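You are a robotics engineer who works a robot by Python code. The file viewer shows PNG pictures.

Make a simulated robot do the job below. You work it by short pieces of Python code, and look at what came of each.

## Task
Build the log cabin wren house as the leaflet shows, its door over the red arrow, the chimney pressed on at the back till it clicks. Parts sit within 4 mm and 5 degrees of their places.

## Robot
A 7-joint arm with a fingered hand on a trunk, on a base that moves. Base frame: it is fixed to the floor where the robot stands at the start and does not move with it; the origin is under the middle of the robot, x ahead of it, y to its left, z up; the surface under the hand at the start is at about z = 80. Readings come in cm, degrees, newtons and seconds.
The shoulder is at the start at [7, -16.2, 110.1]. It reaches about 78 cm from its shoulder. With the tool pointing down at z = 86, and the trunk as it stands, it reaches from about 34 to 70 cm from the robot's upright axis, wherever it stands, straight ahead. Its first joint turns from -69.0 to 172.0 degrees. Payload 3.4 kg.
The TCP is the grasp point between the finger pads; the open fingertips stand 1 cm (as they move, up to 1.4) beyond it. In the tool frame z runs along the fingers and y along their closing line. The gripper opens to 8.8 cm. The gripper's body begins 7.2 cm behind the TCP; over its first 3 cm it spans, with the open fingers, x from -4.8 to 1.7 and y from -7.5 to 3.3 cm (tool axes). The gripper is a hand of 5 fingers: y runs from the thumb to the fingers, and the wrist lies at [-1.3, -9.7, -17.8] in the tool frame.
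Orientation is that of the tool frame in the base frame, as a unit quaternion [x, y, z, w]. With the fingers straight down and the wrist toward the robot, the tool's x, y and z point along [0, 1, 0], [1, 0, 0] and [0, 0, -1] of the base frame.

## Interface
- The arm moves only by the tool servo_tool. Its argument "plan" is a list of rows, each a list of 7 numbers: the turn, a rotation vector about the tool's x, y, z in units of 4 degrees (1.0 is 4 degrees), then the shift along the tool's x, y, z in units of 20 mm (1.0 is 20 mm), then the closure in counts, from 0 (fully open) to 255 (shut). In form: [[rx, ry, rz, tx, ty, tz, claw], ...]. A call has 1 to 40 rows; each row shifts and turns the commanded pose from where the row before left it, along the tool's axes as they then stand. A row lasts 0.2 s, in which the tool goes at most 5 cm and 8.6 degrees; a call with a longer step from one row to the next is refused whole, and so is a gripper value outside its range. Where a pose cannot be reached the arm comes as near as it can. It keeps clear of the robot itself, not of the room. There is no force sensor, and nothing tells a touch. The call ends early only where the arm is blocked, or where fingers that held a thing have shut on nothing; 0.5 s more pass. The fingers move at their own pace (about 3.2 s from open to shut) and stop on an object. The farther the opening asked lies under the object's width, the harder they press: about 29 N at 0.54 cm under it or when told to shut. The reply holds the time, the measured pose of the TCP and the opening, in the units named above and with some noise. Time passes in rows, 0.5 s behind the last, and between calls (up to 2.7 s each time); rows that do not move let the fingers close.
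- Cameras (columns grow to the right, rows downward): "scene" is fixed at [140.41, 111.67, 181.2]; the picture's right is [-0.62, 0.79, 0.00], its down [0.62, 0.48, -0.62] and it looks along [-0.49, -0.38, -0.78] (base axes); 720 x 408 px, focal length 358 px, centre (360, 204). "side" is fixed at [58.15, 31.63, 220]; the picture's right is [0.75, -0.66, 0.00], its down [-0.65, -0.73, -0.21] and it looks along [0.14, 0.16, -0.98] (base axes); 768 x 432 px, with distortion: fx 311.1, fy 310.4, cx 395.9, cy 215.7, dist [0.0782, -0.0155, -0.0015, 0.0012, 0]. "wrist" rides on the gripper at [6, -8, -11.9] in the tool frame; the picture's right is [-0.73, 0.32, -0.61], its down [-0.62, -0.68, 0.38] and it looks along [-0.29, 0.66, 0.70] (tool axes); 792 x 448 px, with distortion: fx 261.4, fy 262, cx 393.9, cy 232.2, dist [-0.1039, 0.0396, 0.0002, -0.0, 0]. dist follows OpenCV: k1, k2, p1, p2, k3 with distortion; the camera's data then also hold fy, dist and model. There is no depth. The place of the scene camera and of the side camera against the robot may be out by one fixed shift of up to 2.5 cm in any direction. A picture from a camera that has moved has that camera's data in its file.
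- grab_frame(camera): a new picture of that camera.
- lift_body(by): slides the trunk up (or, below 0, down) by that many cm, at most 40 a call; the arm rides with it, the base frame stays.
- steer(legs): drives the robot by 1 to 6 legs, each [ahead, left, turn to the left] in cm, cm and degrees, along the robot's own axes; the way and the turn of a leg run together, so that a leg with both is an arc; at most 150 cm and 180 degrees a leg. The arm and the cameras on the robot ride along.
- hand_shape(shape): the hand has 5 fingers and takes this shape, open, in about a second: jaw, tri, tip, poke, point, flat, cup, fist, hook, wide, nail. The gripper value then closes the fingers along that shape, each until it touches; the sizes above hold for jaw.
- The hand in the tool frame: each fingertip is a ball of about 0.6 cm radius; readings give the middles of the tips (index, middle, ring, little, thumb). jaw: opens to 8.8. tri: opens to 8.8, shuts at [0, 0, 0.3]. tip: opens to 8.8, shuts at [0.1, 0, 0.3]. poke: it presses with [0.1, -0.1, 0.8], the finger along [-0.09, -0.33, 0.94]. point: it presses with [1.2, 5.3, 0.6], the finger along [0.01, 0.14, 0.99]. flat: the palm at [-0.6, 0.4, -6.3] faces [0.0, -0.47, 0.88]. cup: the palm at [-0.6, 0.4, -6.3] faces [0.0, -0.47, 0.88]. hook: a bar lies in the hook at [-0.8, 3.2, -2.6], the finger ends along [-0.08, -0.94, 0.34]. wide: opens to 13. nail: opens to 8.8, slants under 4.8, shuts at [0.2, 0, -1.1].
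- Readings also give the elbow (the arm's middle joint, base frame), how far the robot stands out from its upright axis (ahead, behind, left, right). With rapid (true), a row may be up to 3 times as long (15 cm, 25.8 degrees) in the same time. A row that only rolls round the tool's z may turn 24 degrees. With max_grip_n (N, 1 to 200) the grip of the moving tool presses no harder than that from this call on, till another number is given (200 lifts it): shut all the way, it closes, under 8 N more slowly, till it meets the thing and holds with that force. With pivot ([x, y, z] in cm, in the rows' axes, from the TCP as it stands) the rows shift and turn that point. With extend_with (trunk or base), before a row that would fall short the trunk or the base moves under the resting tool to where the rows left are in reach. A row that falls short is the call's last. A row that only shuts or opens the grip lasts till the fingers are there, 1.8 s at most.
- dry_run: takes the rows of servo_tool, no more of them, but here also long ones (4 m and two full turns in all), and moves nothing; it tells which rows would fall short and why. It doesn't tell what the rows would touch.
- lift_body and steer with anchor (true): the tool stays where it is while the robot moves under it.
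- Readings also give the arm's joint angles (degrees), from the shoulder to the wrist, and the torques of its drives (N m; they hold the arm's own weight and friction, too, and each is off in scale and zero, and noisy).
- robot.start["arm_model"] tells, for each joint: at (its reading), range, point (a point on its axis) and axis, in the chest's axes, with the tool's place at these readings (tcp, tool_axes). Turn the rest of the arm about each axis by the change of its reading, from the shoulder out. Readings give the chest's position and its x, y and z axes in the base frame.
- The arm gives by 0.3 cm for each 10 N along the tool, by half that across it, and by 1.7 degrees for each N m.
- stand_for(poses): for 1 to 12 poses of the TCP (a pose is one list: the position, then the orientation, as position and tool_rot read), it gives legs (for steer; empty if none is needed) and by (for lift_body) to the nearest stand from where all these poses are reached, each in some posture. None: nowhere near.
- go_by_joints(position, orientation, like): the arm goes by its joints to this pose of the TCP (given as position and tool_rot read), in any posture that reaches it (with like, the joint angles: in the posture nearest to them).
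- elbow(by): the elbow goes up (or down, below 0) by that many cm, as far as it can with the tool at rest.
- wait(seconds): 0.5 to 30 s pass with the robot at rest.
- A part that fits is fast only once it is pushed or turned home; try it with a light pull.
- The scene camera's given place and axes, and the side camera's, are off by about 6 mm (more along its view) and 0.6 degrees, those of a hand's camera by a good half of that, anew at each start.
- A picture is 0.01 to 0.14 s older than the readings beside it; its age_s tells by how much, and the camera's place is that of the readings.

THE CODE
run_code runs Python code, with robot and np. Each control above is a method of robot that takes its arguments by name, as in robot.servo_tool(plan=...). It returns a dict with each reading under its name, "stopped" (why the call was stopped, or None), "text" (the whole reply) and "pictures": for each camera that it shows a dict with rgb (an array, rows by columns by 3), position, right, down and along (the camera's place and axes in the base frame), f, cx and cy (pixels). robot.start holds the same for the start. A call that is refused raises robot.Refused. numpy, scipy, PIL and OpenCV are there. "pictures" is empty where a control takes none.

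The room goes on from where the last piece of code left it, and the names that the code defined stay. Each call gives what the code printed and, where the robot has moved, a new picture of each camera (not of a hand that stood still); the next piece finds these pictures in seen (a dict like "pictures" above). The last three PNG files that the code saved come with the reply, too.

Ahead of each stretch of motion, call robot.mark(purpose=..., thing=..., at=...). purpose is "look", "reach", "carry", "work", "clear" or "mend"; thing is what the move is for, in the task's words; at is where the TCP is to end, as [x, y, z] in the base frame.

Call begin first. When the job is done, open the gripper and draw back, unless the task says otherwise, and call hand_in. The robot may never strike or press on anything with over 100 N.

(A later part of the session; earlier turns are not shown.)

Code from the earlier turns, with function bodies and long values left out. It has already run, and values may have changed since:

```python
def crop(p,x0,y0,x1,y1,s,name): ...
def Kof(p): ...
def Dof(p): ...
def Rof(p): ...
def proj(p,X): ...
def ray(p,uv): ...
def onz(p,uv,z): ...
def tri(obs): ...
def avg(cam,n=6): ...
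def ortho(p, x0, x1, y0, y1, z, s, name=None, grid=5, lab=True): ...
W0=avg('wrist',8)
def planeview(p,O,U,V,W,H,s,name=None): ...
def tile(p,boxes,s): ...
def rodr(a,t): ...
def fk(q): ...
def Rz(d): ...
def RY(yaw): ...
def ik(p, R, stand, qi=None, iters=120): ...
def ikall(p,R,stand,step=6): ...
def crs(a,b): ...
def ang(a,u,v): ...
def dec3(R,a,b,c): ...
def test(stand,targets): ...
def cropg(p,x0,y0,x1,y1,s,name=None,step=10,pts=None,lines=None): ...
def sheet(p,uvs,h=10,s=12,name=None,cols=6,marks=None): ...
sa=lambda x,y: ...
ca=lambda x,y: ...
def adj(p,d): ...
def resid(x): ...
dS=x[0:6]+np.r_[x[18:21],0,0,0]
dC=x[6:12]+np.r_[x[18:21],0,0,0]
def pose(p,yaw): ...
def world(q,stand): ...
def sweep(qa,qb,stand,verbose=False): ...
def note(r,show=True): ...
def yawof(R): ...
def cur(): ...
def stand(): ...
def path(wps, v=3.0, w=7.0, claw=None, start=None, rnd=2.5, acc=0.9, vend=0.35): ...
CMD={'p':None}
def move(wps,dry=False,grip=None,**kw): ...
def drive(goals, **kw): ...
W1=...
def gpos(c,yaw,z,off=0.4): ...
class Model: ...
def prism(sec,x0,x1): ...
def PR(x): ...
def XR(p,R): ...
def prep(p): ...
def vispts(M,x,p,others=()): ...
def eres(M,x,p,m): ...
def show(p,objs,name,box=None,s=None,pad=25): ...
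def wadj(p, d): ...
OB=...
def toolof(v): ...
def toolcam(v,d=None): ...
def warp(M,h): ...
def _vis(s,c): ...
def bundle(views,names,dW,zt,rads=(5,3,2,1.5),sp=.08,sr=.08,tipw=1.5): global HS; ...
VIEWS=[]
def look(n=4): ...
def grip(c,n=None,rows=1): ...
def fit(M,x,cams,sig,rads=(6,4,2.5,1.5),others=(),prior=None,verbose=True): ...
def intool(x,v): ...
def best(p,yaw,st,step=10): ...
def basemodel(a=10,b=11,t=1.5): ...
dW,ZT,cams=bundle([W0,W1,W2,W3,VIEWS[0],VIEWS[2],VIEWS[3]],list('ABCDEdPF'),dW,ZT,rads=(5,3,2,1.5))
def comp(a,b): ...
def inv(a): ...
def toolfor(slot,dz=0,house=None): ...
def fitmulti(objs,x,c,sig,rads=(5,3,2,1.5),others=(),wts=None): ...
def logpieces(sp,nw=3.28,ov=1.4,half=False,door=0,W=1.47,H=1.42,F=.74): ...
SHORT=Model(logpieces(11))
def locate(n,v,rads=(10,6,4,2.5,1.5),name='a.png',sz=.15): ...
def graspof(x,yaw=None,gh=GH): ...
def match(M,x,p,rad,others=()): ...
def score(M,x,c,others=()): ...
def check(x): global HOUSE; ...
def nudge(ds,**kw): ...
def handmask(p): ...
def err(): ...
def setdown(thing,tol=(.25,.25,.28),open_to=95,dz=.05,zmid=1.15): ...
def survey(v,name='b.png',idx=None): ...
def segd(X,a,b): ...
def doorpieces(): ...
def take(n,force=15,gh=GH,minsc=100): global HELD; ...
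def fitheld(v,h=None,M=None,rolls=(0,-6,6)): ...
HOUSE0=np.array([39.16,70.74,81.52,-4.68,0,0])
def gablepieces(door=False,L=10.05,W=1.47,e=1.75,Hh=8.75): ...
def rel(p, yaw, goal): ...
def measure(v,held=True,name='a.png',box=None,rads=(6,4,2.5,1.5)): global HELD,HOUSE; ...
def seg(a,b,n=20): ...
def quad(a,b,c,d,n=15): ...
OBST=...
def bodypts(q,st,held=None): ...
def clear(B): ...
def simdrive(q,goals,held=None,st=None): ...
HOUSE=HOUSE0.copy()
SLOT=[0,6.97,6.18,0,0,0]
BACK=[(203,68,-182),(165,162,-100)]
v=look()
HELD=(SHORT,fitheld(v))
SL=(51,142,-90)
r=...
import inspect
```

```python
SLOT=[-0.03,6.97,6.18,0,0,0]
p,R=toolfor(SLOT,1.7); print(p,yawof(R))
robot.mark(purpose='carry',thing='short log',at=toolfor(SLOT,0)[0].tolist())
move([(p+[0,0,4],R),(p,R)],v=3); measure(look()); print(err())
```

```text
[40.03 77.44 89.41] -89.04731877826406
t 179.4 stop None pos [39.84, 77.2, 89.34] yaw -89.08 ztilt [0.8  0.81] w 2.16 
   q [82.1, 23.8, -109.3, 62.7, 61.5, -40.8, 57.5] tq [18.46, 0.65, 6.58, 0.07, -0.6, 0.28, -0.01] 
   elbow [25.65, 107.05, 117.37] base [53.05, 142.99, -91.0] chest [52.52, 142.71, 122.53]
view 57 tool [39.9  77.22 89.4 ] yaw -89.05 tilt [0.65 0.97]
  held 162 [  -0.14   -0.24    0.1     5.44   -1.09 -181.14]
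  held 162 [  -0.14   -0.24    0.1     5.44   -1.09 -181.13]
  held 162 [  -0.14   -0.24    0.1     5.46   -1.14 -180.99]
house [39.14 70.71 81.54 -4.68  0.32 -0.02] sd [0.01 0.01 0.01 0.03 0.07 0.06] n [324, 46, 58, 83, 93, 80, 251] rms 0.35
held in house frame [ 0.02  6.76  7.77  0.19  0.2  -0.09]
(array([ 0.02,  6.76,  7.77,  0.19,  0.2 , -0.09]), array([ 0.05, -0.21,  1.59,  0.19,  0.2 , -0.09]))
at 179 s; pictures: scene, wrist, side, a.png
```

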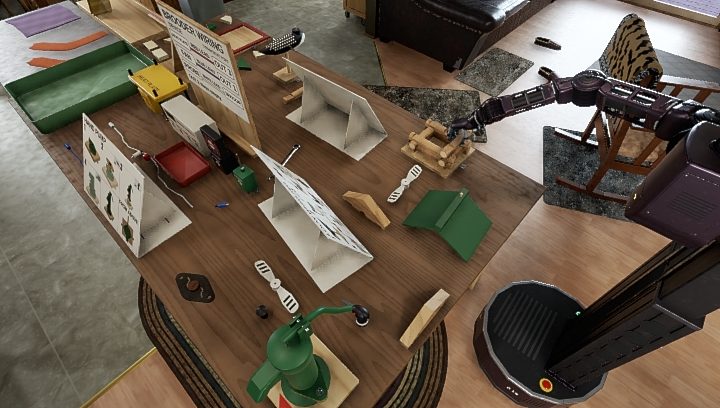

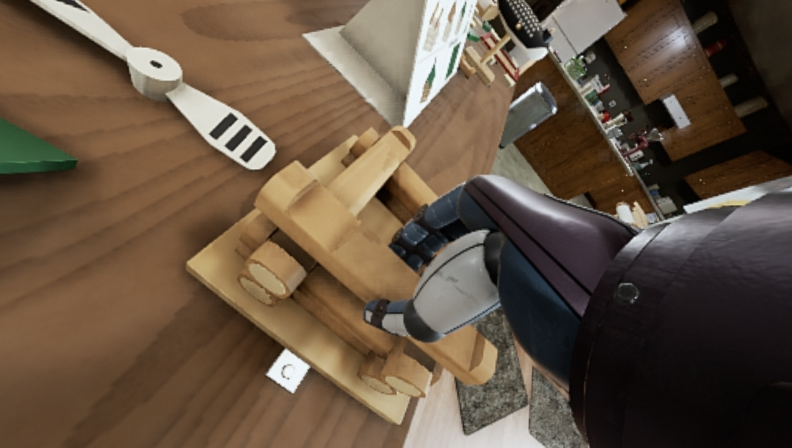

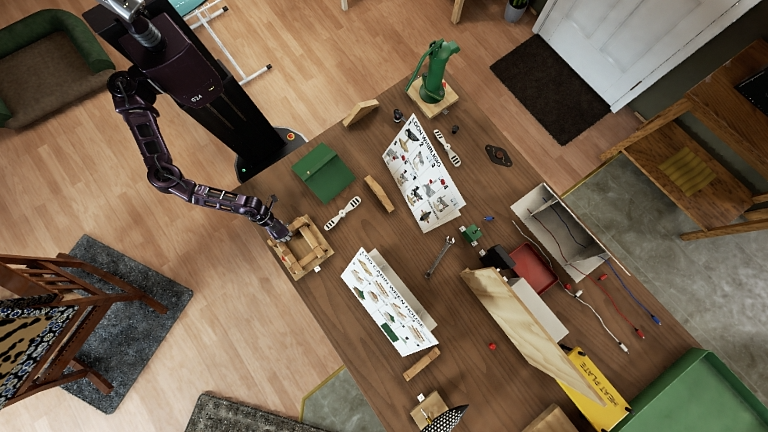

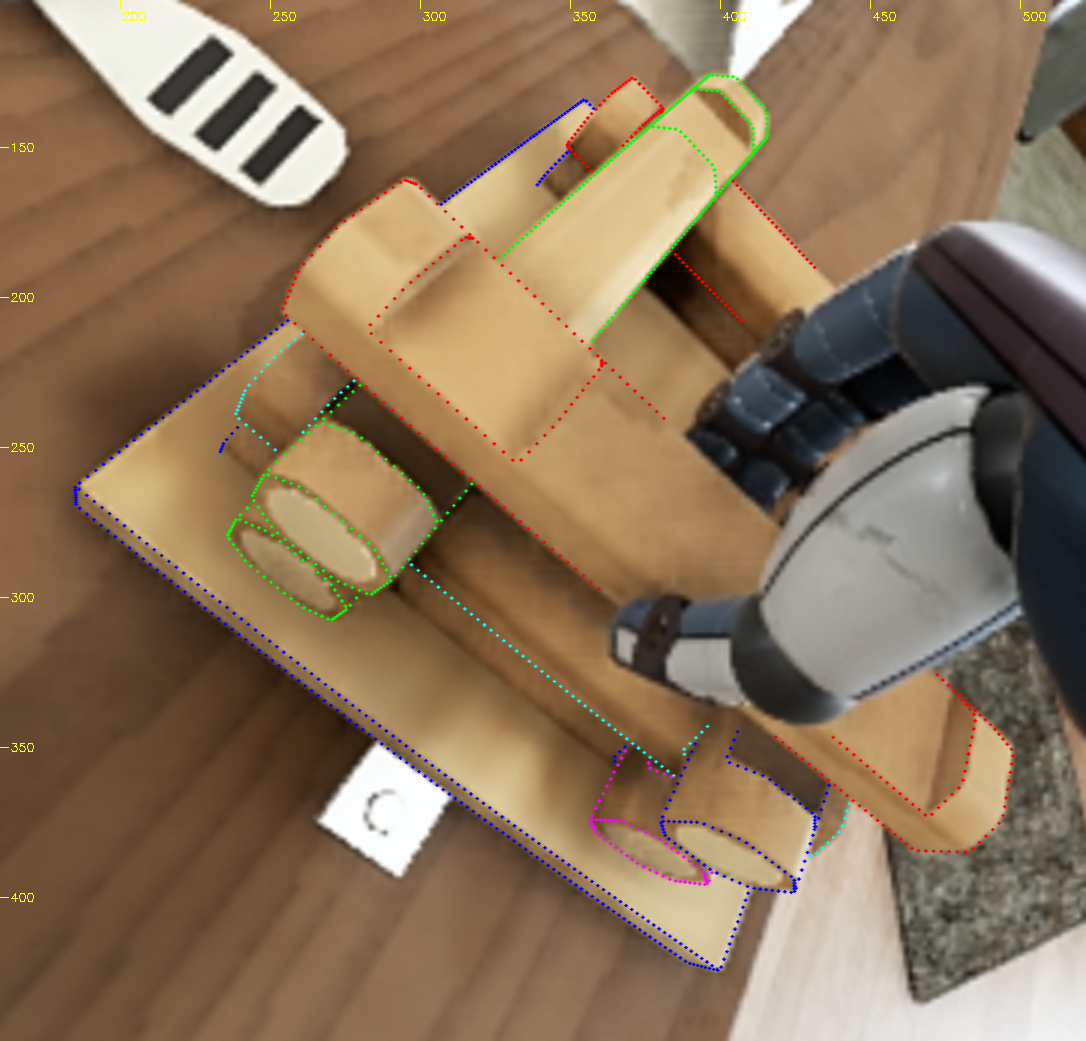

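```python
print(setdown('short log'))
```

```text
t 180.2 stop None pos [39.76, 77.36, 88.97] yaw -89.08 ztilt [0.8  0.81] w 2.16 
   q [81.7, 24.0, -109.4, 63.2, 60.4, -40.7, 58.6] tq [17.54, 0.82, 6.28, 0.08, -0.57, 0.23, 0.01] 
   elbow [25.54, 107.47, 117.13] base [53.05, 142.99, -91.0] chest [52.52, 142.71, 122.53]
view 58 tool [40.02 77.4  88.95] yaw -89.04 tilt [0.83 0.78]
  held 160 [  -0.14   -0.24    0.1     5.47   -1.14 -180.61]
  held 160 [  -0.14   -0.24    0.1     5.46   -1.12 -180.59]
  held 160 [  -0.14   -0.24    0.1     5.48   -1.16 -181.07]
house [39.28 70.64 81.52 -4.67  0.18 -0.06] sd [0.01 0.01 0.01 0.03 0.07 0.05] n [321, 46, 59, 78, 94, 81, 259] rms 0.36
held in house frame [0.   7.02 7.34 0.16 0.19 0.28]
t 181.4 stop None pos [39.87, 77.49, 87.83] yaw -89.65 ztilt [1.03 0.46] w 2.16 
   q [80.2, 23.7, -109.2, 62.2, 58.9, -39.6, 59.7] tq [17.56, 0.11, 6.75, -0.3, -0.34, 0.34, -0.1] 
   elbow [25.84, 107.7, 116.71] base [53.05, 142.99, -91.0] chest [52.51, 142.71, 122.53]
view 59 tool [39.96 77.4  87.9 ] yaw -89.53 tilt [1.15 0.51]
  held 134 [  -0.13   -0.21    0.12    5.41   -1.59 -180.98]
  held 134 [  -0.14   -0.22    0.11    5.35   -1.51 -180.56]
  held 134 [  -0.14   -0.21    0.11    5.39   -1.58 -180.82]
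house [39.31 70.58 81.55 -4.67  0.26 -0.16] sd [0.01 0.01 0.01 0.03 0.06 0.05] n [322, 52, 66, 65, 98, 81, 260] rms 0.36
held in house frame [-0.09  7.03  6.25 -0.26  0.23 -0.21]
t 182.6 stop None pos [39.89, 77.48, 87.87] yaw -89.65 ztilt [1.03 0.35] w 5.53 
   q [80.2, 23.7, -109.2, 62.1, 58.9, -39.6, 59.7] tq [17.7, 0.07, 6.22, -0.33, -0.43, 0.28, -0.05] 
   elbow [25.84, 107.7, 116.71] base [53.05, 142.99, -91.0] chest [52.52, 142.72, 122.53]
   tips [[0.47, 3.44, 0.3], [-1.1, 3.33, 0.3], [-2.3, 3.38, -0.08], [-3.62, 3.55, -0.91], [0.05, -3.49, 0.13]]
view 60 tool [39.98 77.38 87.94] yaw -89.54 tilt [1.15 0.48]
fit [39.85 77.62 87.71 -4.8   0.55 -0.54] sd [0.01 0.02 0.03 0.2  0.3  0.51] n [204] rms 0.36
house [39.3  70.6  81.57 -4.66  0.26 -0.13] sd [0.01 0.01 0.01 0.04 0.06 0.05] n [323, 49, 57, 41, 97, 60, 263] rms 0.35
placed at [-0.05  7.03  6.16 -0.14  0.29 -0.41]
True
at 183 s; pictures: scene, wrist, side, b.png, a.png
```

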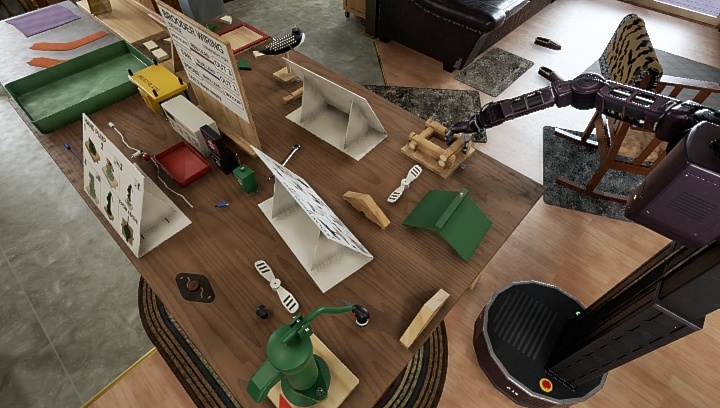

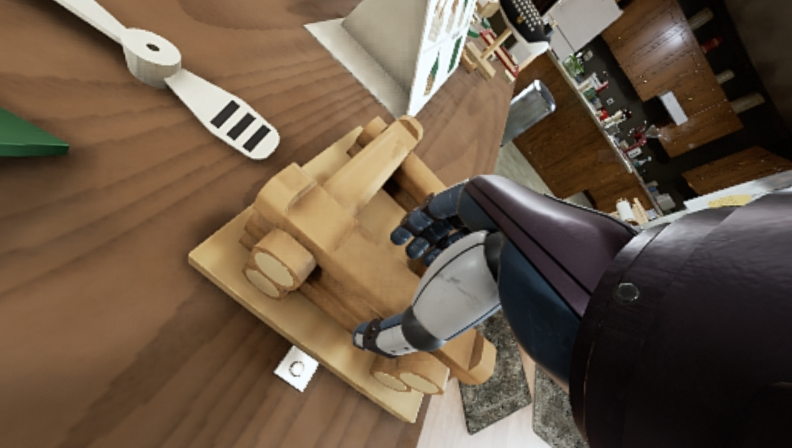

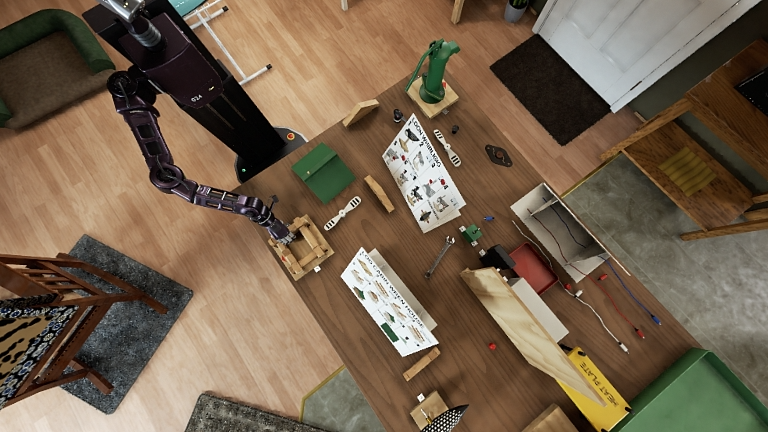

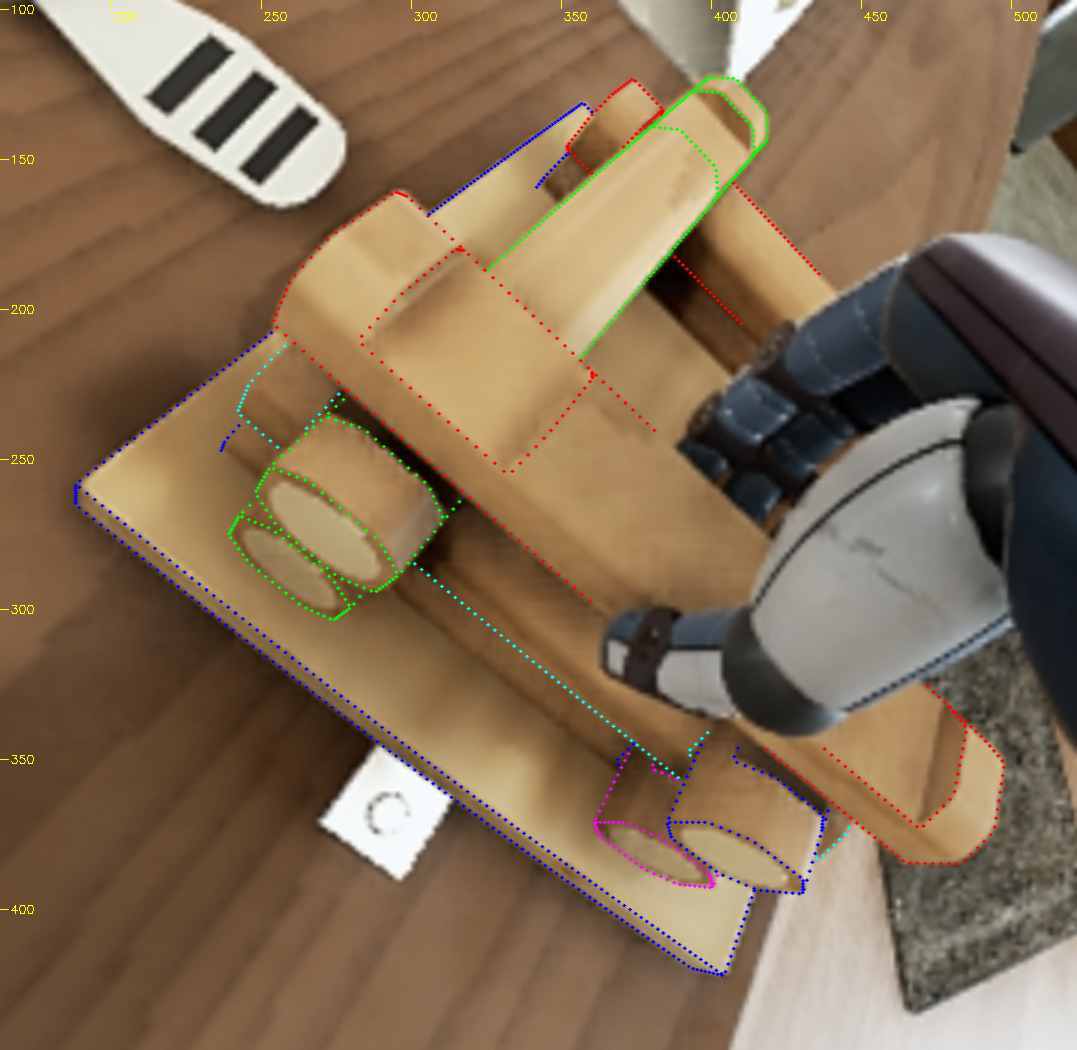

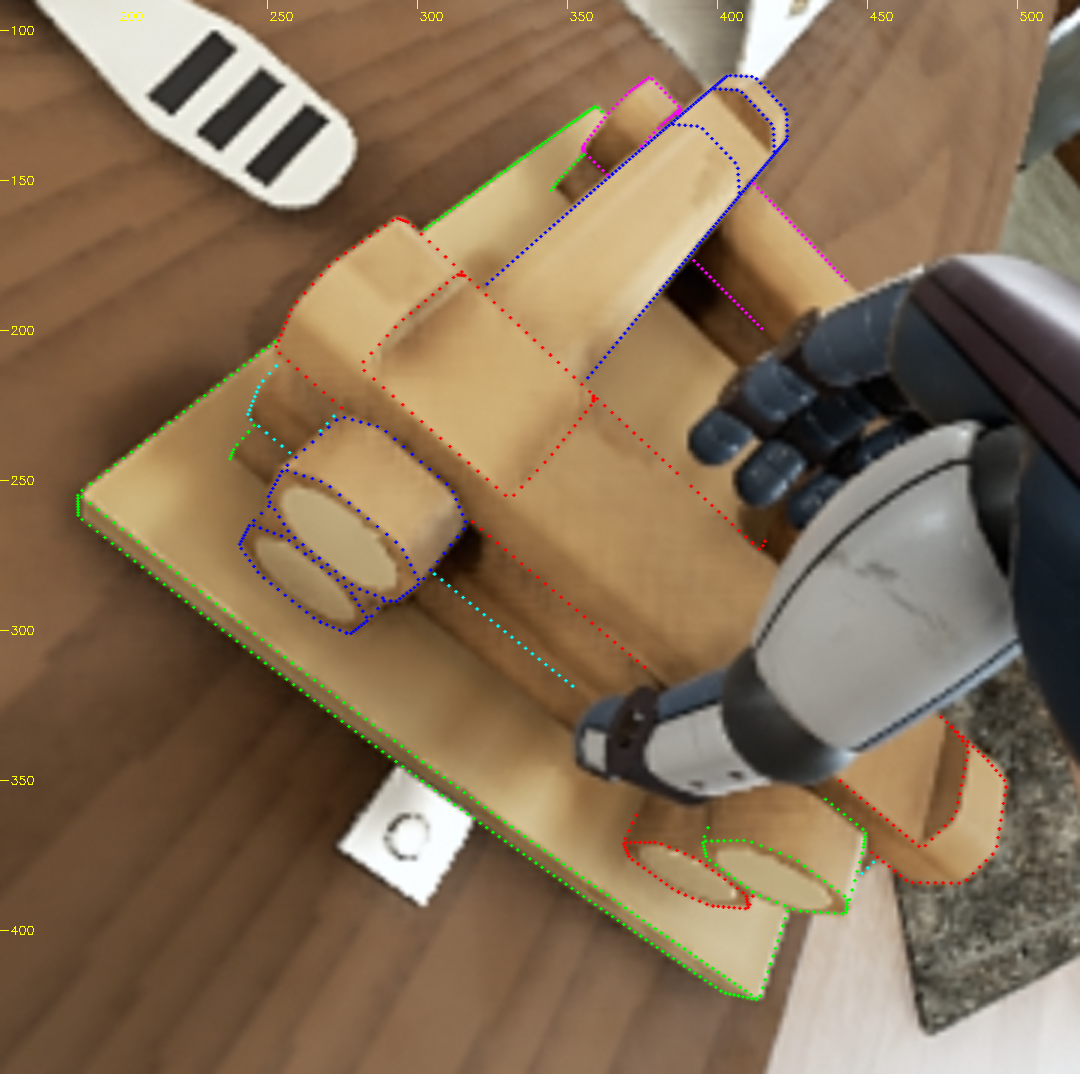

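```python
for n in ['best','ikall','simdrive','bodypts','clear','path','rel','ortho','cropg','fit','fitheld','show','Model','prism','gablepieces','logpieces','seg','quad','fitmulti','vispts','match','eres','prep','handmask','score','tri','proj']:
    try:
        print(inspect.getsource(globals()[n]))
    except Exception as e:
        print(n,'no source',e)
print({k:(np.round(v.min(0),1),np.round(v.max(0),1)) for k,v in OBST.items()})
print({k:v[1] for k,v in OB.items()})
```

```text
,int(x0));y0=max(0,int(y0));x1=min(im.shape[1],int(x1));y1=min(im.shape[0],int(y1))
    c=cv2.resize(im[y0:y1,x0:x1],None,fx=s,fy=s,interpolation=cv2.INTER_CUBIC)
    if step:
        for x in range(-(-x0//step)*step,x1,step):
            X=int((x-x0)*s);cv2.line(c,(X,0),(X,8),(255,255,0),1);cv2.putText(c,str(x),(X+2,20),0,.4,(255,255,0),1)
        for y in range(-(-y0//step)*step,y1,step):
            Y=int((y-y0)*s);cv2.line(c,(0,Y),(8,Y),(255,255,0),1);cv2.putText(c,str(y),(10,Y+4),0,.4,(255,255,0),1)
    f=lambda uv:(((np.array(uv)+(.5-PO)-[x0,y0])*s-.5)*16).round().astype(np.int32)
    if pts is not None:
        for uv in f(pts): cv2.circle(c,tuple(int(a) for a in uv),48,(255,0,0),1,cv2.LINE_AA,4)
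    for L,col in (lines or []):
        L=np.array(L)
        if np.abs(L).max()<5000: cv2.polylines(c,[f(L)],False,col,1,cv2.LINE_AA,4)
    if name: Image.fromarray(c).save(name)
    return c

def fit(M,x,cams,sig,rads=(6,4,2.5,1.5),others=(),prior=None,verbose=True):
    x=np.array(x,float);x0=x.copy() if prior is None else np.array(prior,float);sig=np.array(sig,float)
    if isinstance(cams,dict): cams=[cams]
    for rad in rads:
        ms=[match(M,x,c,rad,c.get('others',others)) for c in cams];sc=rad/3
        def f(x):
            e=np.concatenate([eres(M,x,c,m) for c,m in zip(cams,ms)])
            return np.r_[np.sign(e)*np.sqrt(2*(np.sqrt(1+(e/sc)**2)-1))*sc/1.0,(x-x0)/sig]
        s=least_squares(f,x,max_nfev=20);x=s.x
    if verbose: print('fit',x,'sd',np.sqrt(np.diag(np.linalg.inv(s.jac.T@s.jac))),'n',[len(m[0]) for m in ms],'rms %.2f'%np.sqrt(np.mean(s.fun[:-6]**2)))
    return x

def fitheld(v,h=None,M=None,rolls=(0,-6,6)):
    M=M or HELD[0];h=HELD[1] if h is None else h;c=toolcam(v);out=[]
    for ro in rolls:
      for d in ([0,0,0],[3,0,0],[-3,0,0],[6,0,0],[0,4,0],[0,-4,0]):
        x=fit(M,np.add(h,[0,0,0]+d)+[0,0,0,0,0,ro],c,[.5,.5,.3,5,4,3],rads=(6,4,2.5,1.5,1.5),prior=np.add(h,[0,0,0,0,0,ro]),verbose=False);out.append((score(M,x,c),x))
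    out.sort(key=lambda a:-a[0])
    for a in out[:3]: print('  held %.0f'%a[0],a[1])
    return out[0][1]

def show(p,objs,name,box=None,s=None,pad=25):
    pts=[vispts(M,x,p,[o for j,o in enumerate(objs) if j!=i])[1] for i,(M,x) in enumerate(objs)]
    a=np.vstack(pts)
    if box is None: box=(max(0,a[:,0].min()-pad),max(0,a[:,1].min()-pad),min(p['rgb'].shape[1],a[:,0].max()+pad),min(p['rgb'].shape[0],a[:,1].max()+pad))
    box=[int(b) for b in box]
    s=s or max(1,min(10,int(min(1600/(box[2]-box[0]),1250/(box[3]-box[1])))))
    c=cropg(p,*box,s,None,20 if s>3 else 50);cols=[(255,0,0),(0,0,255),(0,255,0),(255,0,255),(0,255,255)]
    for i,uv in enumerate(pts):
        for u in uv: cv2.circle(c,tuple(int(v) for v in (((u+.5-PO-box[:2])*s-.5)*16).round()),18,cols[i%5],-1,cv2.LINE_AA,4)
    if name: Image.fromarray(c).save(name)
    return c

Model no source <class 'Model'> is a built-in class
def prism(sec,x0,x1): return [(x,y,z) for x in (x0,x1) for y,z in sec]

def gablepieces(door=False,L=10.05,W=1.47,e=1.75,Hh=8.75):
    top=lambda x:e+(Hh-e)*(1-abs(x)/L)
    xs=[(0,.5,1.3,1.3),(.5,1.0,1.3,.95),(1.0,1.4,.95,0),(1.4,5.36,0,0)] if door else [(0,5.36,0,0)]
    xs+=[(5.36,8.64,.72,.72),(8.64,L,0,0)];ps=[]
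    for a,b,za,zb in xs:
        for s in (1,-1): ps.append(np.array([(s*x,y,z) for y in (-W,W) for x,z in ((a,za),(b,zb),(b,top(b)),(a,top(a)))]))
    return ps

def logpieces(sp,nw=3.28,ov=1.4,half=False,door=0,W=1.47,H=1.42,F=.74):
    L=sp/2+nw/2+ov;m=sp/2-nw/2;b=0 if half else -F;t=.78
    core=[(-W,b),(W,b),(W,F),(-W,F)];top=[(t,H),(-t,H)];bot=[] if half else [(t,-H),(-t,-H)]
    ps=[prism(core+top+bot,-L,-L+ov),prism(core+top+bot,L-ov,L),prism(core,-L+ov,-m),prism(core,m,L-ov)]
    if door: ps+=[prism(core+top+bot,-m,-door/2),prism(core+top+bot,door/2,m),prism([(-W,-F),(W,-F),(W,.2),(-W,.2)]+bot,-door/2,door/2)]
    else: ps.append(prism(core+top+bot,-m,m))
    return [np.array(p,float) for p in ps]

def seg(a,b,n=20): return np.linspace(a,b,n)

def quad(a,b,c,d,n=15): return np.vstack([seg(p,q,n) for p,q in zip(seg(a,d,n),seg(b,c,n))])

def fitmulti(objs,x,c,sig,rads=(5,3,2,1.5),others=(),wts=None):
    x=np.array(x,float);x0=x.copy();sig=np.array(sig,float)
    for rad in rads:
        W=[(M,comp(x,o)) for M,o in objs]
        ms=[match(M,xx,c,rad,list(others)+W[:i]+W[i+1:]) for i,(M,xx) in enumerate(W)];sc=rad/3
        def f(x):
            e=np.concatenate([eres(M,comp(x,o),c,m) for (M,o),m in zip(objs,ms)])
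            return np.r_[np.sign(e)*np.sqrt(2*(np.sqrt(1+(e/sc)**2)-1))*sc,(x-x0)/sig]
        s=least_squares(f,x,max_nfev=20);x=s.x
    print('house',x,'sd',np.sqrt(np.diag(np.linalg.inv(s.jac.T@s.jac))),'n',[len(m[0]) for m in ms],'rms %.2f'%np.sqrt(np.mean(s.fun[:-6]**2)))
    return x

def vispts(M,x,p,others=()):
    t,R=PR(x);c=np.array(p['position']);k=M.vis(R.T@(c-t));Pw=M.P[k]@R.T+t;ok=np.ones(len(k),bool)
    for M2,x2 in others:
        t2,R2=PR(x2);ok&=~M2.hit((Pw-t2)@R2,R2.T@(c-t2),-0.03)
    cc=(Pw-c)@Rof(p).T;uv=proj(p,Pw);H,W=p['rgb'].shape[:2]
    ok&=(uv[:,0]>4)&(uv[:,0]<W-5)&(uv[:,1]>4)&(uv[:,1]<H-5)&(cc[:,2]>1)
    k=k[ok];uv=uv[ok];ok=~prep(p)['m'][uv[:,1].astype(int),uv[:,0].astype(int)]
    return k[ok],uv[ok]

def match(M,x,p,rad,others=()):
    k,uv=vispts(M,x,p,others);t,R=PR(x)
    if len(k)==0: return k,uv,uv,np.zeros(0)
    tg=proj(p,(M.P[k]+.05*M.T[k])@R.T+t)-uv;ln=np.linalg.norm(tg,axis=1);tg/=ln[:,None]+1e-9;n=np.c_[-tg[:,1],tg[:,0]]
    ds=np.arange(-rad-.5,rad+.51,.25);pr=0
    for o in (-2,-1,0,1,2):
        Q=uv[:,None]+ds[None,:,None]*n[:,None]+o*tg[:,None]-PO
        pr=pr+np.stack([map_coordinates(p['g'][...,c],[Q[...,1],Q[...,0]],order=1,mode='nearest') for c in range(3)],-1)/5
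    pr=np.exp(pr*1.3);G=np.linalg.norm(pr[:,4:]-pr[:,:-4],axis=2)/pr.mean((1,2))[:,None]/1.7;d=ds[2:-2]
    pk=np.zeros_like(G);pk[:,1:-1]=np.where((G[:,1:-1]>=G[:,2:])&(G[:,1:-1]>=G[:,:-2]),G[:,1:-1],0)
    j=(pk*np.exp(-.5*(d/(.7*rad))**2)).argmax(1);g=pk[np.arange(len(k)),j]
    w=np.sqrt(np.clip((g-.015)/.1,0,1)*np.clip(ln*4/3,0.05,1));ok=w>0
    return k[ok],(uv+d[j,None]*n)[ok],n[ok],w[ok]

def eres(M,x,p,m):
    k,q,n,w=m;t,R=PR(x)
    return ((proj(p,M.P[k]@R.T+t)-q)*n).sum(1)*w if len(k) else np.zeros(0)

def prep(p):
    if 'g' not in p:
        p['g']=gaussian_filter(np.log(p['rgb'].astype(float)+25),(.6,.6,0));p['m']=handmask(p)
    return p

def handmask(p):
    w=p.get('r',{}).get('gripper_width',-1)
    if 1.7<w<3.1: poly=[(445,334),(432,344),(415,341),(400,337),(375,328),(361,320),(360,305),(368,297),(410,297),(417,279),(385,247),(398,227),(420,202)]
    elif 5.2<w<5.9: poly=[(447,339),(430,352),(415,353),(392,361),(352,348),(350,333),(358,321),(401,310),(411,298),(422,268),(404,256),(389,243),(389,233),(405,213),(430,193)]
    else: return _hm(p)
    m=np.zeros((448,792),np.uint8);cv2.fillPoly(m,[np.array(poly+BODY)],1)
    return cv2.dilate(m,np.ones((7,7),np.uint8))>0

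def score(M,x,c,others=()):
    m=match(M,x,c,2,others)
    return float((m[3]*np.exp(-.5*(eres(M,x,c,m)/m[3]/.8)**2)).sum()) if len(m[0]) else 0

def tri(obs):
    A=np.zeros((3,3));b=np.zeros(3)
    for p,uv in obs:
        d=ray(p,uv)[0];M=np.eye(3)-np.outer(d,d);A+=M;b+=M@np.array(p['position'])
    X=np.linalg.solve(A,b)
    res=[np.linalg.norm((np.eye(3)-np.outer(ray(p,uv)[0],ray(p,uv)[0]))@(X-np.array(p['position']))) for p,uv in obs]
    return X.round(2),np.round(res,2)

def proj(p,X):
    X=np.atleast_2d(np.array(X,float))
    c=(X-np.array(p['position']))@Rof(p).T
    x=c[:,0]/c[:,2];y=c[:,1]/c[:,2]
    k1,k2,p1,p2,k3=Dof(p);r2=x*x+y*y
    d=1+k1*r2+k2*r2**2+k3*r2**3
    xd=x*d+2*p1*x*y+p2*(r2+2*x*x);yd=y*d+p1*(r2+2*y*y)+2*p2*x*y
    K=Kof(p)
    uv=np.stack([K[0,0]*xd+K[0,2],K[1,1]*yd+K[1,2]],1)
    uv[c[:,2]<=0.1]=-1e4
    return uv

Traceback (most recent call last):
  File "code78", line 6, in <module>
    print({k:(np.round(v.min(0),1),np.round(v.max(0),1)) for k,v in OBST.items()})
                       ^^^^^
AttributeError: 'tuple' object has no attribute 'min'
at 183 s; pictures: none, as the robot has not moved
```

```python
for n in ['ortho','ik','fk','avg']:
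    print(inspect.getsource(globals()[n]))
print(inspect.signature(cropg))
print({k:(np.round(v[0].min(0),1),np.round(v[0].max(0),1),v[1]) for k,v in OBST.items()})
print({k:v[1] for k,v in OB.items()})
Sn=adj(avg('side'),dS);Cn=adj(avg('scene'),dC)
show(Sn,[tuple(OB['C'])],'a.png',box=(330,280,520,432))
show(Cn,[tuple(OB['C'])],'b.png',box=(220,10,400,170))
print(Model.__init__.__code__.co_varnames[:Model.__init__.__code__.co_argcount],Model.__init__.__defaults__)
```

```text
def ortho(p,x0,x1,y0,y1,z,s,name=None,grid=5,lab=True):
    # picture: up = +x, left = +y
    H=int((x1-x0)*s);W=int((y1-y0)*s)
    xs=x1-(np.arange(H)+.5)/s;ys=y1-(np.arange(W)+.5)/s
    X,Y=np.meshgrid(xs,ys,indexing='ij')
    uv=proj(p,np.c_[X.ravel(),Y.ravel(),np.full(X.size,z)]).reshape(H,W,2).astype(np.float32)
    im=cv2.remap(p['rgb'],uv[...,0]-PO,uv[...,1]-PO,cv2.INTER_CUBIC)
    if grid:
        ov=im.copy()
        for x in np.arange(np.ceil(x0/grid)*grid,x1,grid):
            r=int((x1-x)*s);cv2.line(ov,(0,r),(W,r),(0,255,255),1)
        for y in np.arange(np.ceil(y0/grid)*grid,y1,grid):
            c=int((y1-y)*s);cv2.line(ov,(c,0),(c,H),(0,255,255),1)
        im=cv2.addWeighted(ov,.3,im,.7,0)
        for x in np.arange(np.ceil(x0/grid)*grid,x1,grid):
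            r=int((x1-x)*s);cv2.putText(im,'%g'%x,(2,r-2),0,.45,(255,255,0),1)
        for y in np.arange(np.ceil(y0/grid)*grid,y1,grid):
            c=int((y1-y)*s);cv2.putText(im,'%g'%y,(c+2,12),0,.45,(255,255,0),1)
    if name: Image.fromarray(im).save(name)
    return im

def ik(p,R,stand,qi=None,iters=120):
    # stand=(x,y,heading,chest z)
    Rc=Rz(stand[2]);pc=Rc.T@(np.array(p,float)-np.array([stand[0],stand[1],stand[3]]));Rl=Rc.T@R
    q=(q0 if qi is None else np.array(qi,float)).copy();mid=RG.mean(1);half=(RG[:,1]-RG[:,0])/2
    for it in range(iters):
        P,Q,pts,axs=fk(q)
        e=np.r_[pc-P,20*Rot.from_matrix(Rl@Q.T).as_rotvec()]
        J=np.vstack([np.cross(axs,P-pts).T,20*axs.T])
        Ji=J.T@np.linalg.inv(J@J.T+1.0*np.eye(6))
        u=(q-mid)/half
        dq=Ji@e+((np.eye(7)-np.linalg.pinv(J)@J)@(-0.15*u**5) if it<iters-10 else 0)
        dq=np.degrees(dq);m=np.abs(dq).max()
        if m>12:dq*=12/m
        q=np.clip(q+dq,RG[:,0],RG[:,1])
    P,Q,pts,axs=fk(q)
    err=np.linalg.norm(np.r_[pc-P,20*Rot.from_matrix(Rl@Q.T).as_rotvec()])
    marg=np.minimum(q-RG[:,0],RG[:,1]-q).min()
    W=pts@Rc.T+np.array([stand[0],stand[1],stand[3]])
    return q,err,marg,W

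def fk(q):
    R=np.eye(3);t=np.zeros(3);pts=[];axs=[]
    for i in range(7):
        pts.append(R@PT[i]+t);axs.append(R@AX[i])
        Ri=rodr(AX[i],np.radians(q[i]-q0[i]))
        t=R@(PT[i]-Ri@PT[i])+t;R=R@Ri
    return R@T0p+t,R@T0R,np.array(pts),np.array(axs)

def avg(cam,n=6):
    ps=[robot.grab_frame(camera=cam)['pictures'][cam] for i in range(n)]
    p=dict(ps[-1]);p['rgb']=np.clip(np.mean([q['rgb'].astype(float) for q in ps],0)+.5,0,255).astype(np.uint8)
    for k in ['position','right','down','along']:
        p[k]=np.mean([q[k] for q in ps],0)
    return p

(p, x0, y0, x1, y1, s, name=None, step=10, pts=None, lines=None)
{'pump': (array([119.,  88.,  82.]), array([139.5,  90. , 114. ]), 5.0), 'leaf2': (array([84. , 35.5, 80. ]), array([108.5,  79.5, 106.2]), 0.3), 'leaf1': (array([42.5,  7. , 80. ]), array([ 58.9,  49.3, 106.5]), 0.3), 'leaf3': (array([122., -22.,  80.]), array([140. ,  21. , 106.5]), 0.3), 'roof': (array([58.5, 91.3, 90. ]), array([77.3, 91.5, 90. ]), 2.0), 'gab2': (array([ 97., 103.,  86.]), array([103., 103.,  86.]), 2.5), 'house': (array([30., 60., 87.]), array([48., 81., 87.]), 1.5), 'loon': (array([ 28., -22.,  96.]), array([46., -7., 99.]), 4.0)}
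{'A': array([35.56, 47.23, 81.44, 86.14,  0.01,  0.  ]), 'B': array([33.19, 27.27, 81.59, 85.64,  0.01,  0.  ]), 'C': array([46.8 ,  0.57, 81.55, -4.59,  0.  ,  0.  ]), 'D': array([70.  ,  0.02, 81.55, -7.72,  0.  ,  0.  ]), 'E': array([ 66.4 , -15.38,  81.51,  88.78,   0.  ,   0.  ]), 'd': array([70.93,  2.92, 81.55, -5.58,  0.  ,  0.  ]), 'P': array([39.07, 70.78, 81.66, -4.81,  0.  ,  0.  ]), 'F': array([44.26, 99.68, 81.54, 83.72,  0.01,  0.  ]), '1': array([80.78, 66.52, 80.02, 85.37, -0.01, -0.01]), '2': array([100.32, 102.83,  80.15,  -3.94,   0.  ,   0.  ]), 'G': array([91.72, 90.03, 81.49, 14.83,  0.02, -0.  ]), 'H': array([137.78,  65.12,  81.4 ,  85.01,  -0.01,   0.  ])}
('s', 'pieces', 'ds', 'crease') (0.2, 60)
at 183 s; pictures: a.png, b.png
```

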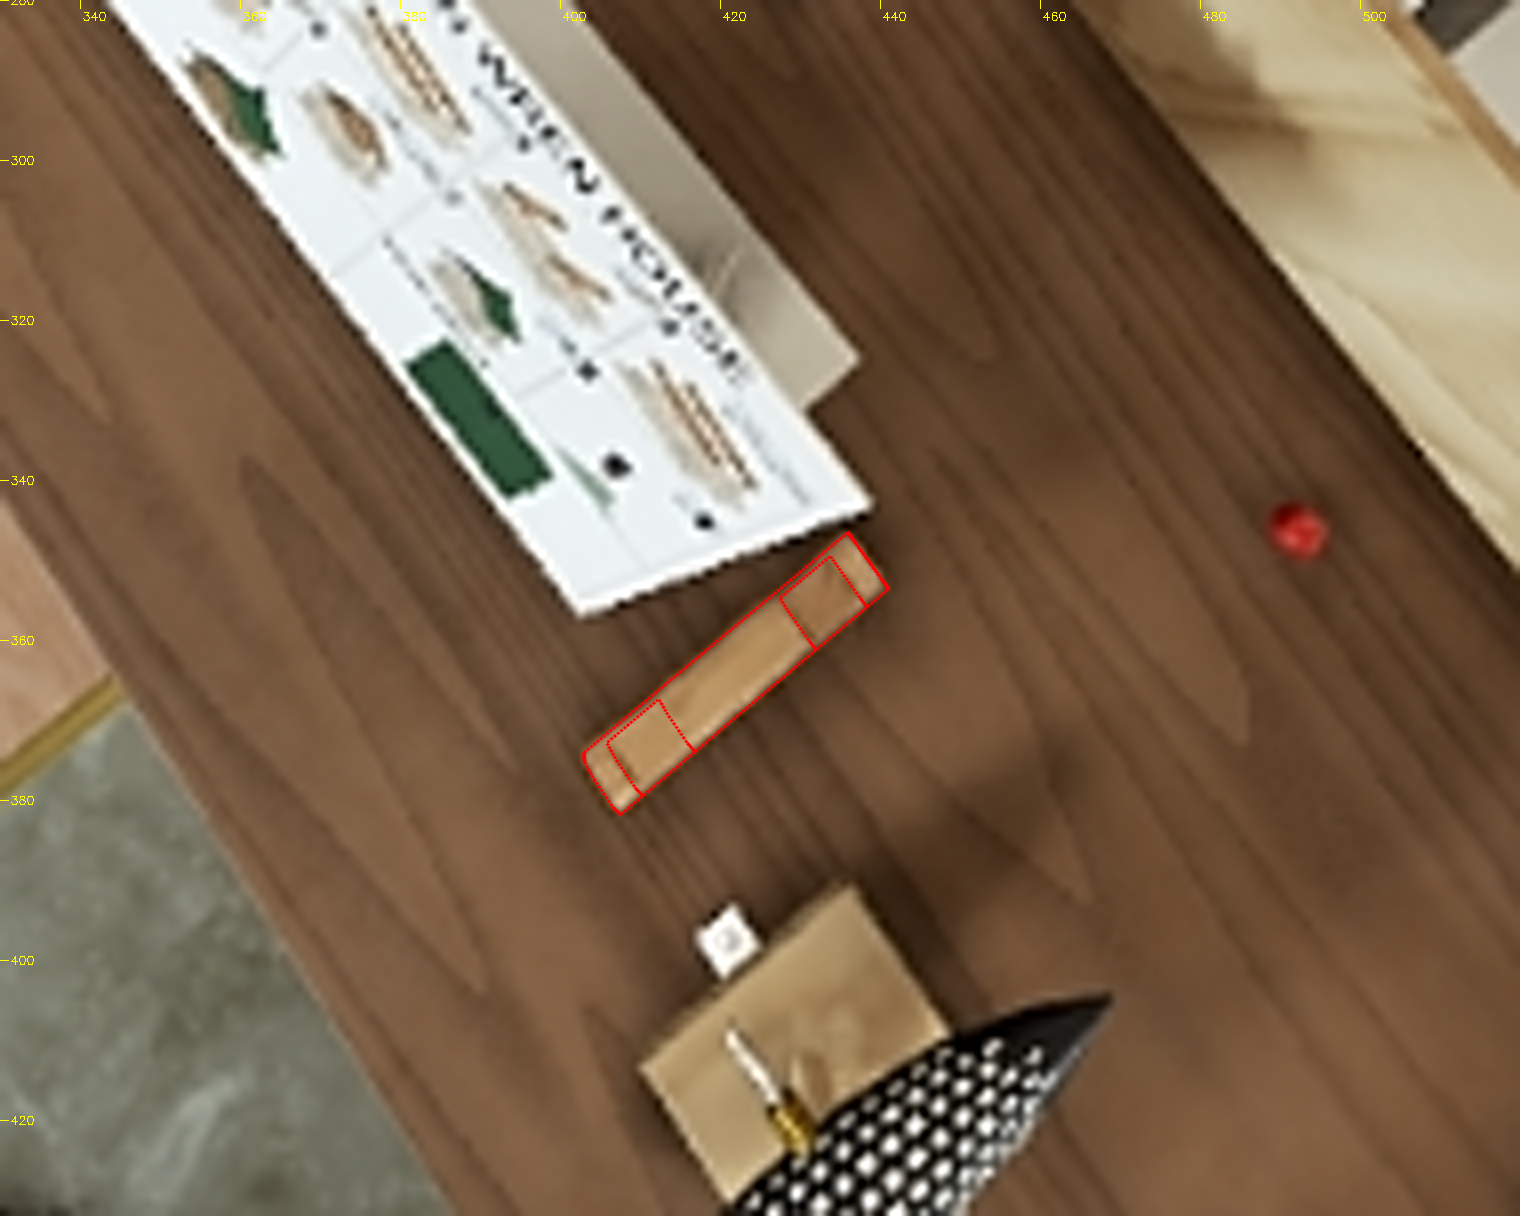

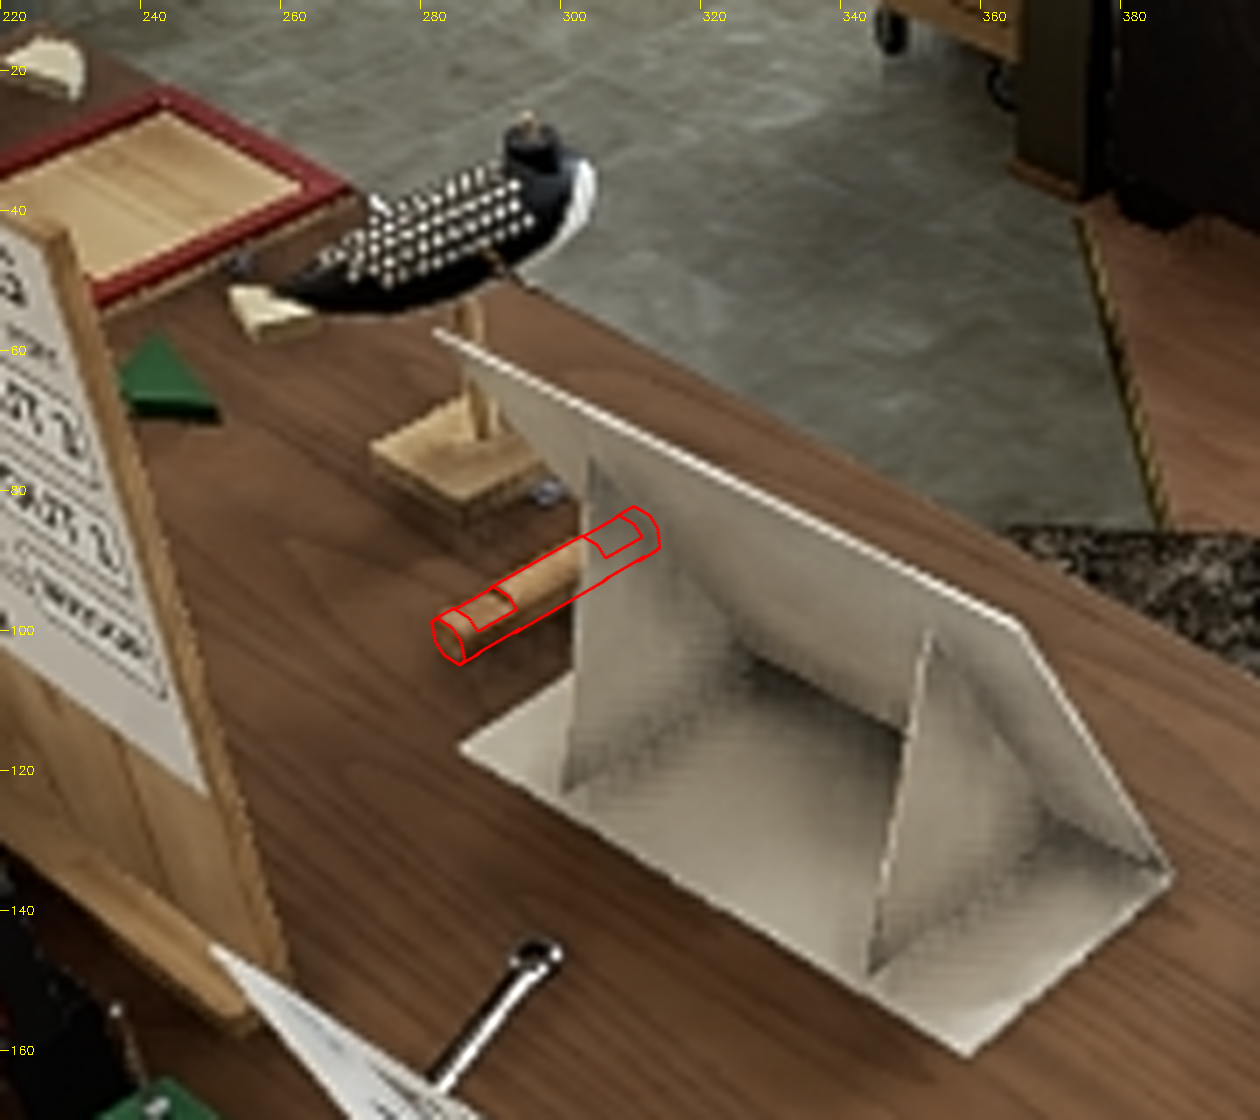

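```python
L=np.array([[38,-6,96],[51.8,-15.5,98.5],[28,-15,100]])
cand=[]
for i,v in enumerate(VIEWS):
    c=wadj(v,dW);uv=proj(c,L)
    if ((uv>0)&(uv<[792,448])).all(): cand.append(i);print(i,np.round(c['position'],1),uv.round().tolist())
for n,v in (('W0',W0),('W1',W1)): print(n,v['position'],proj(v,L))
```

```text
42 [ 92.6 104.8 111.9] [[605.0, 232.0], [593.0, 190.0], [627.0, 238.0]]
43 [95.2 99.5 98.2] [[658.0, 232.0], [641.0, 185.0], [681.0, 239.0]]
44 [95.4 99.6 93.7] [[682.0, 223.0], [663.0, 174.0], [708.0, 230.0]]
45 [95.4 99.7 93.7] [[682.0, 223.0], [663.0, 175.0], [707.0, 231.0]]
50 [ 72.9  94.3 111.9] [[592.0, 221.0], [579.0, 176.0], [618.0, 231.0]]
W0 [ 27.23  18.02 110.12] [[523.27 368.63]
 [579.08 295.21]
 [685.28 618.37]]
W1 [ 41.16  -7.13 123.88] [[  148.43   339.4 ]
 [  254.39   565.72]
 [-9058.38  3190.3 ]]
at 183 s; pictures: none, as the robot has not moved
```

```python
cropg(wadj(W0,dW),440,230,792,448,4,'a.png',20)
cropg(Sn,390,370,490,432,12,'b.png',10)
cropg(Cn,245,15,325,95,12,'c.png',10)
```

```text
at 183 s; pictures: a.png, b.png, c.png
```

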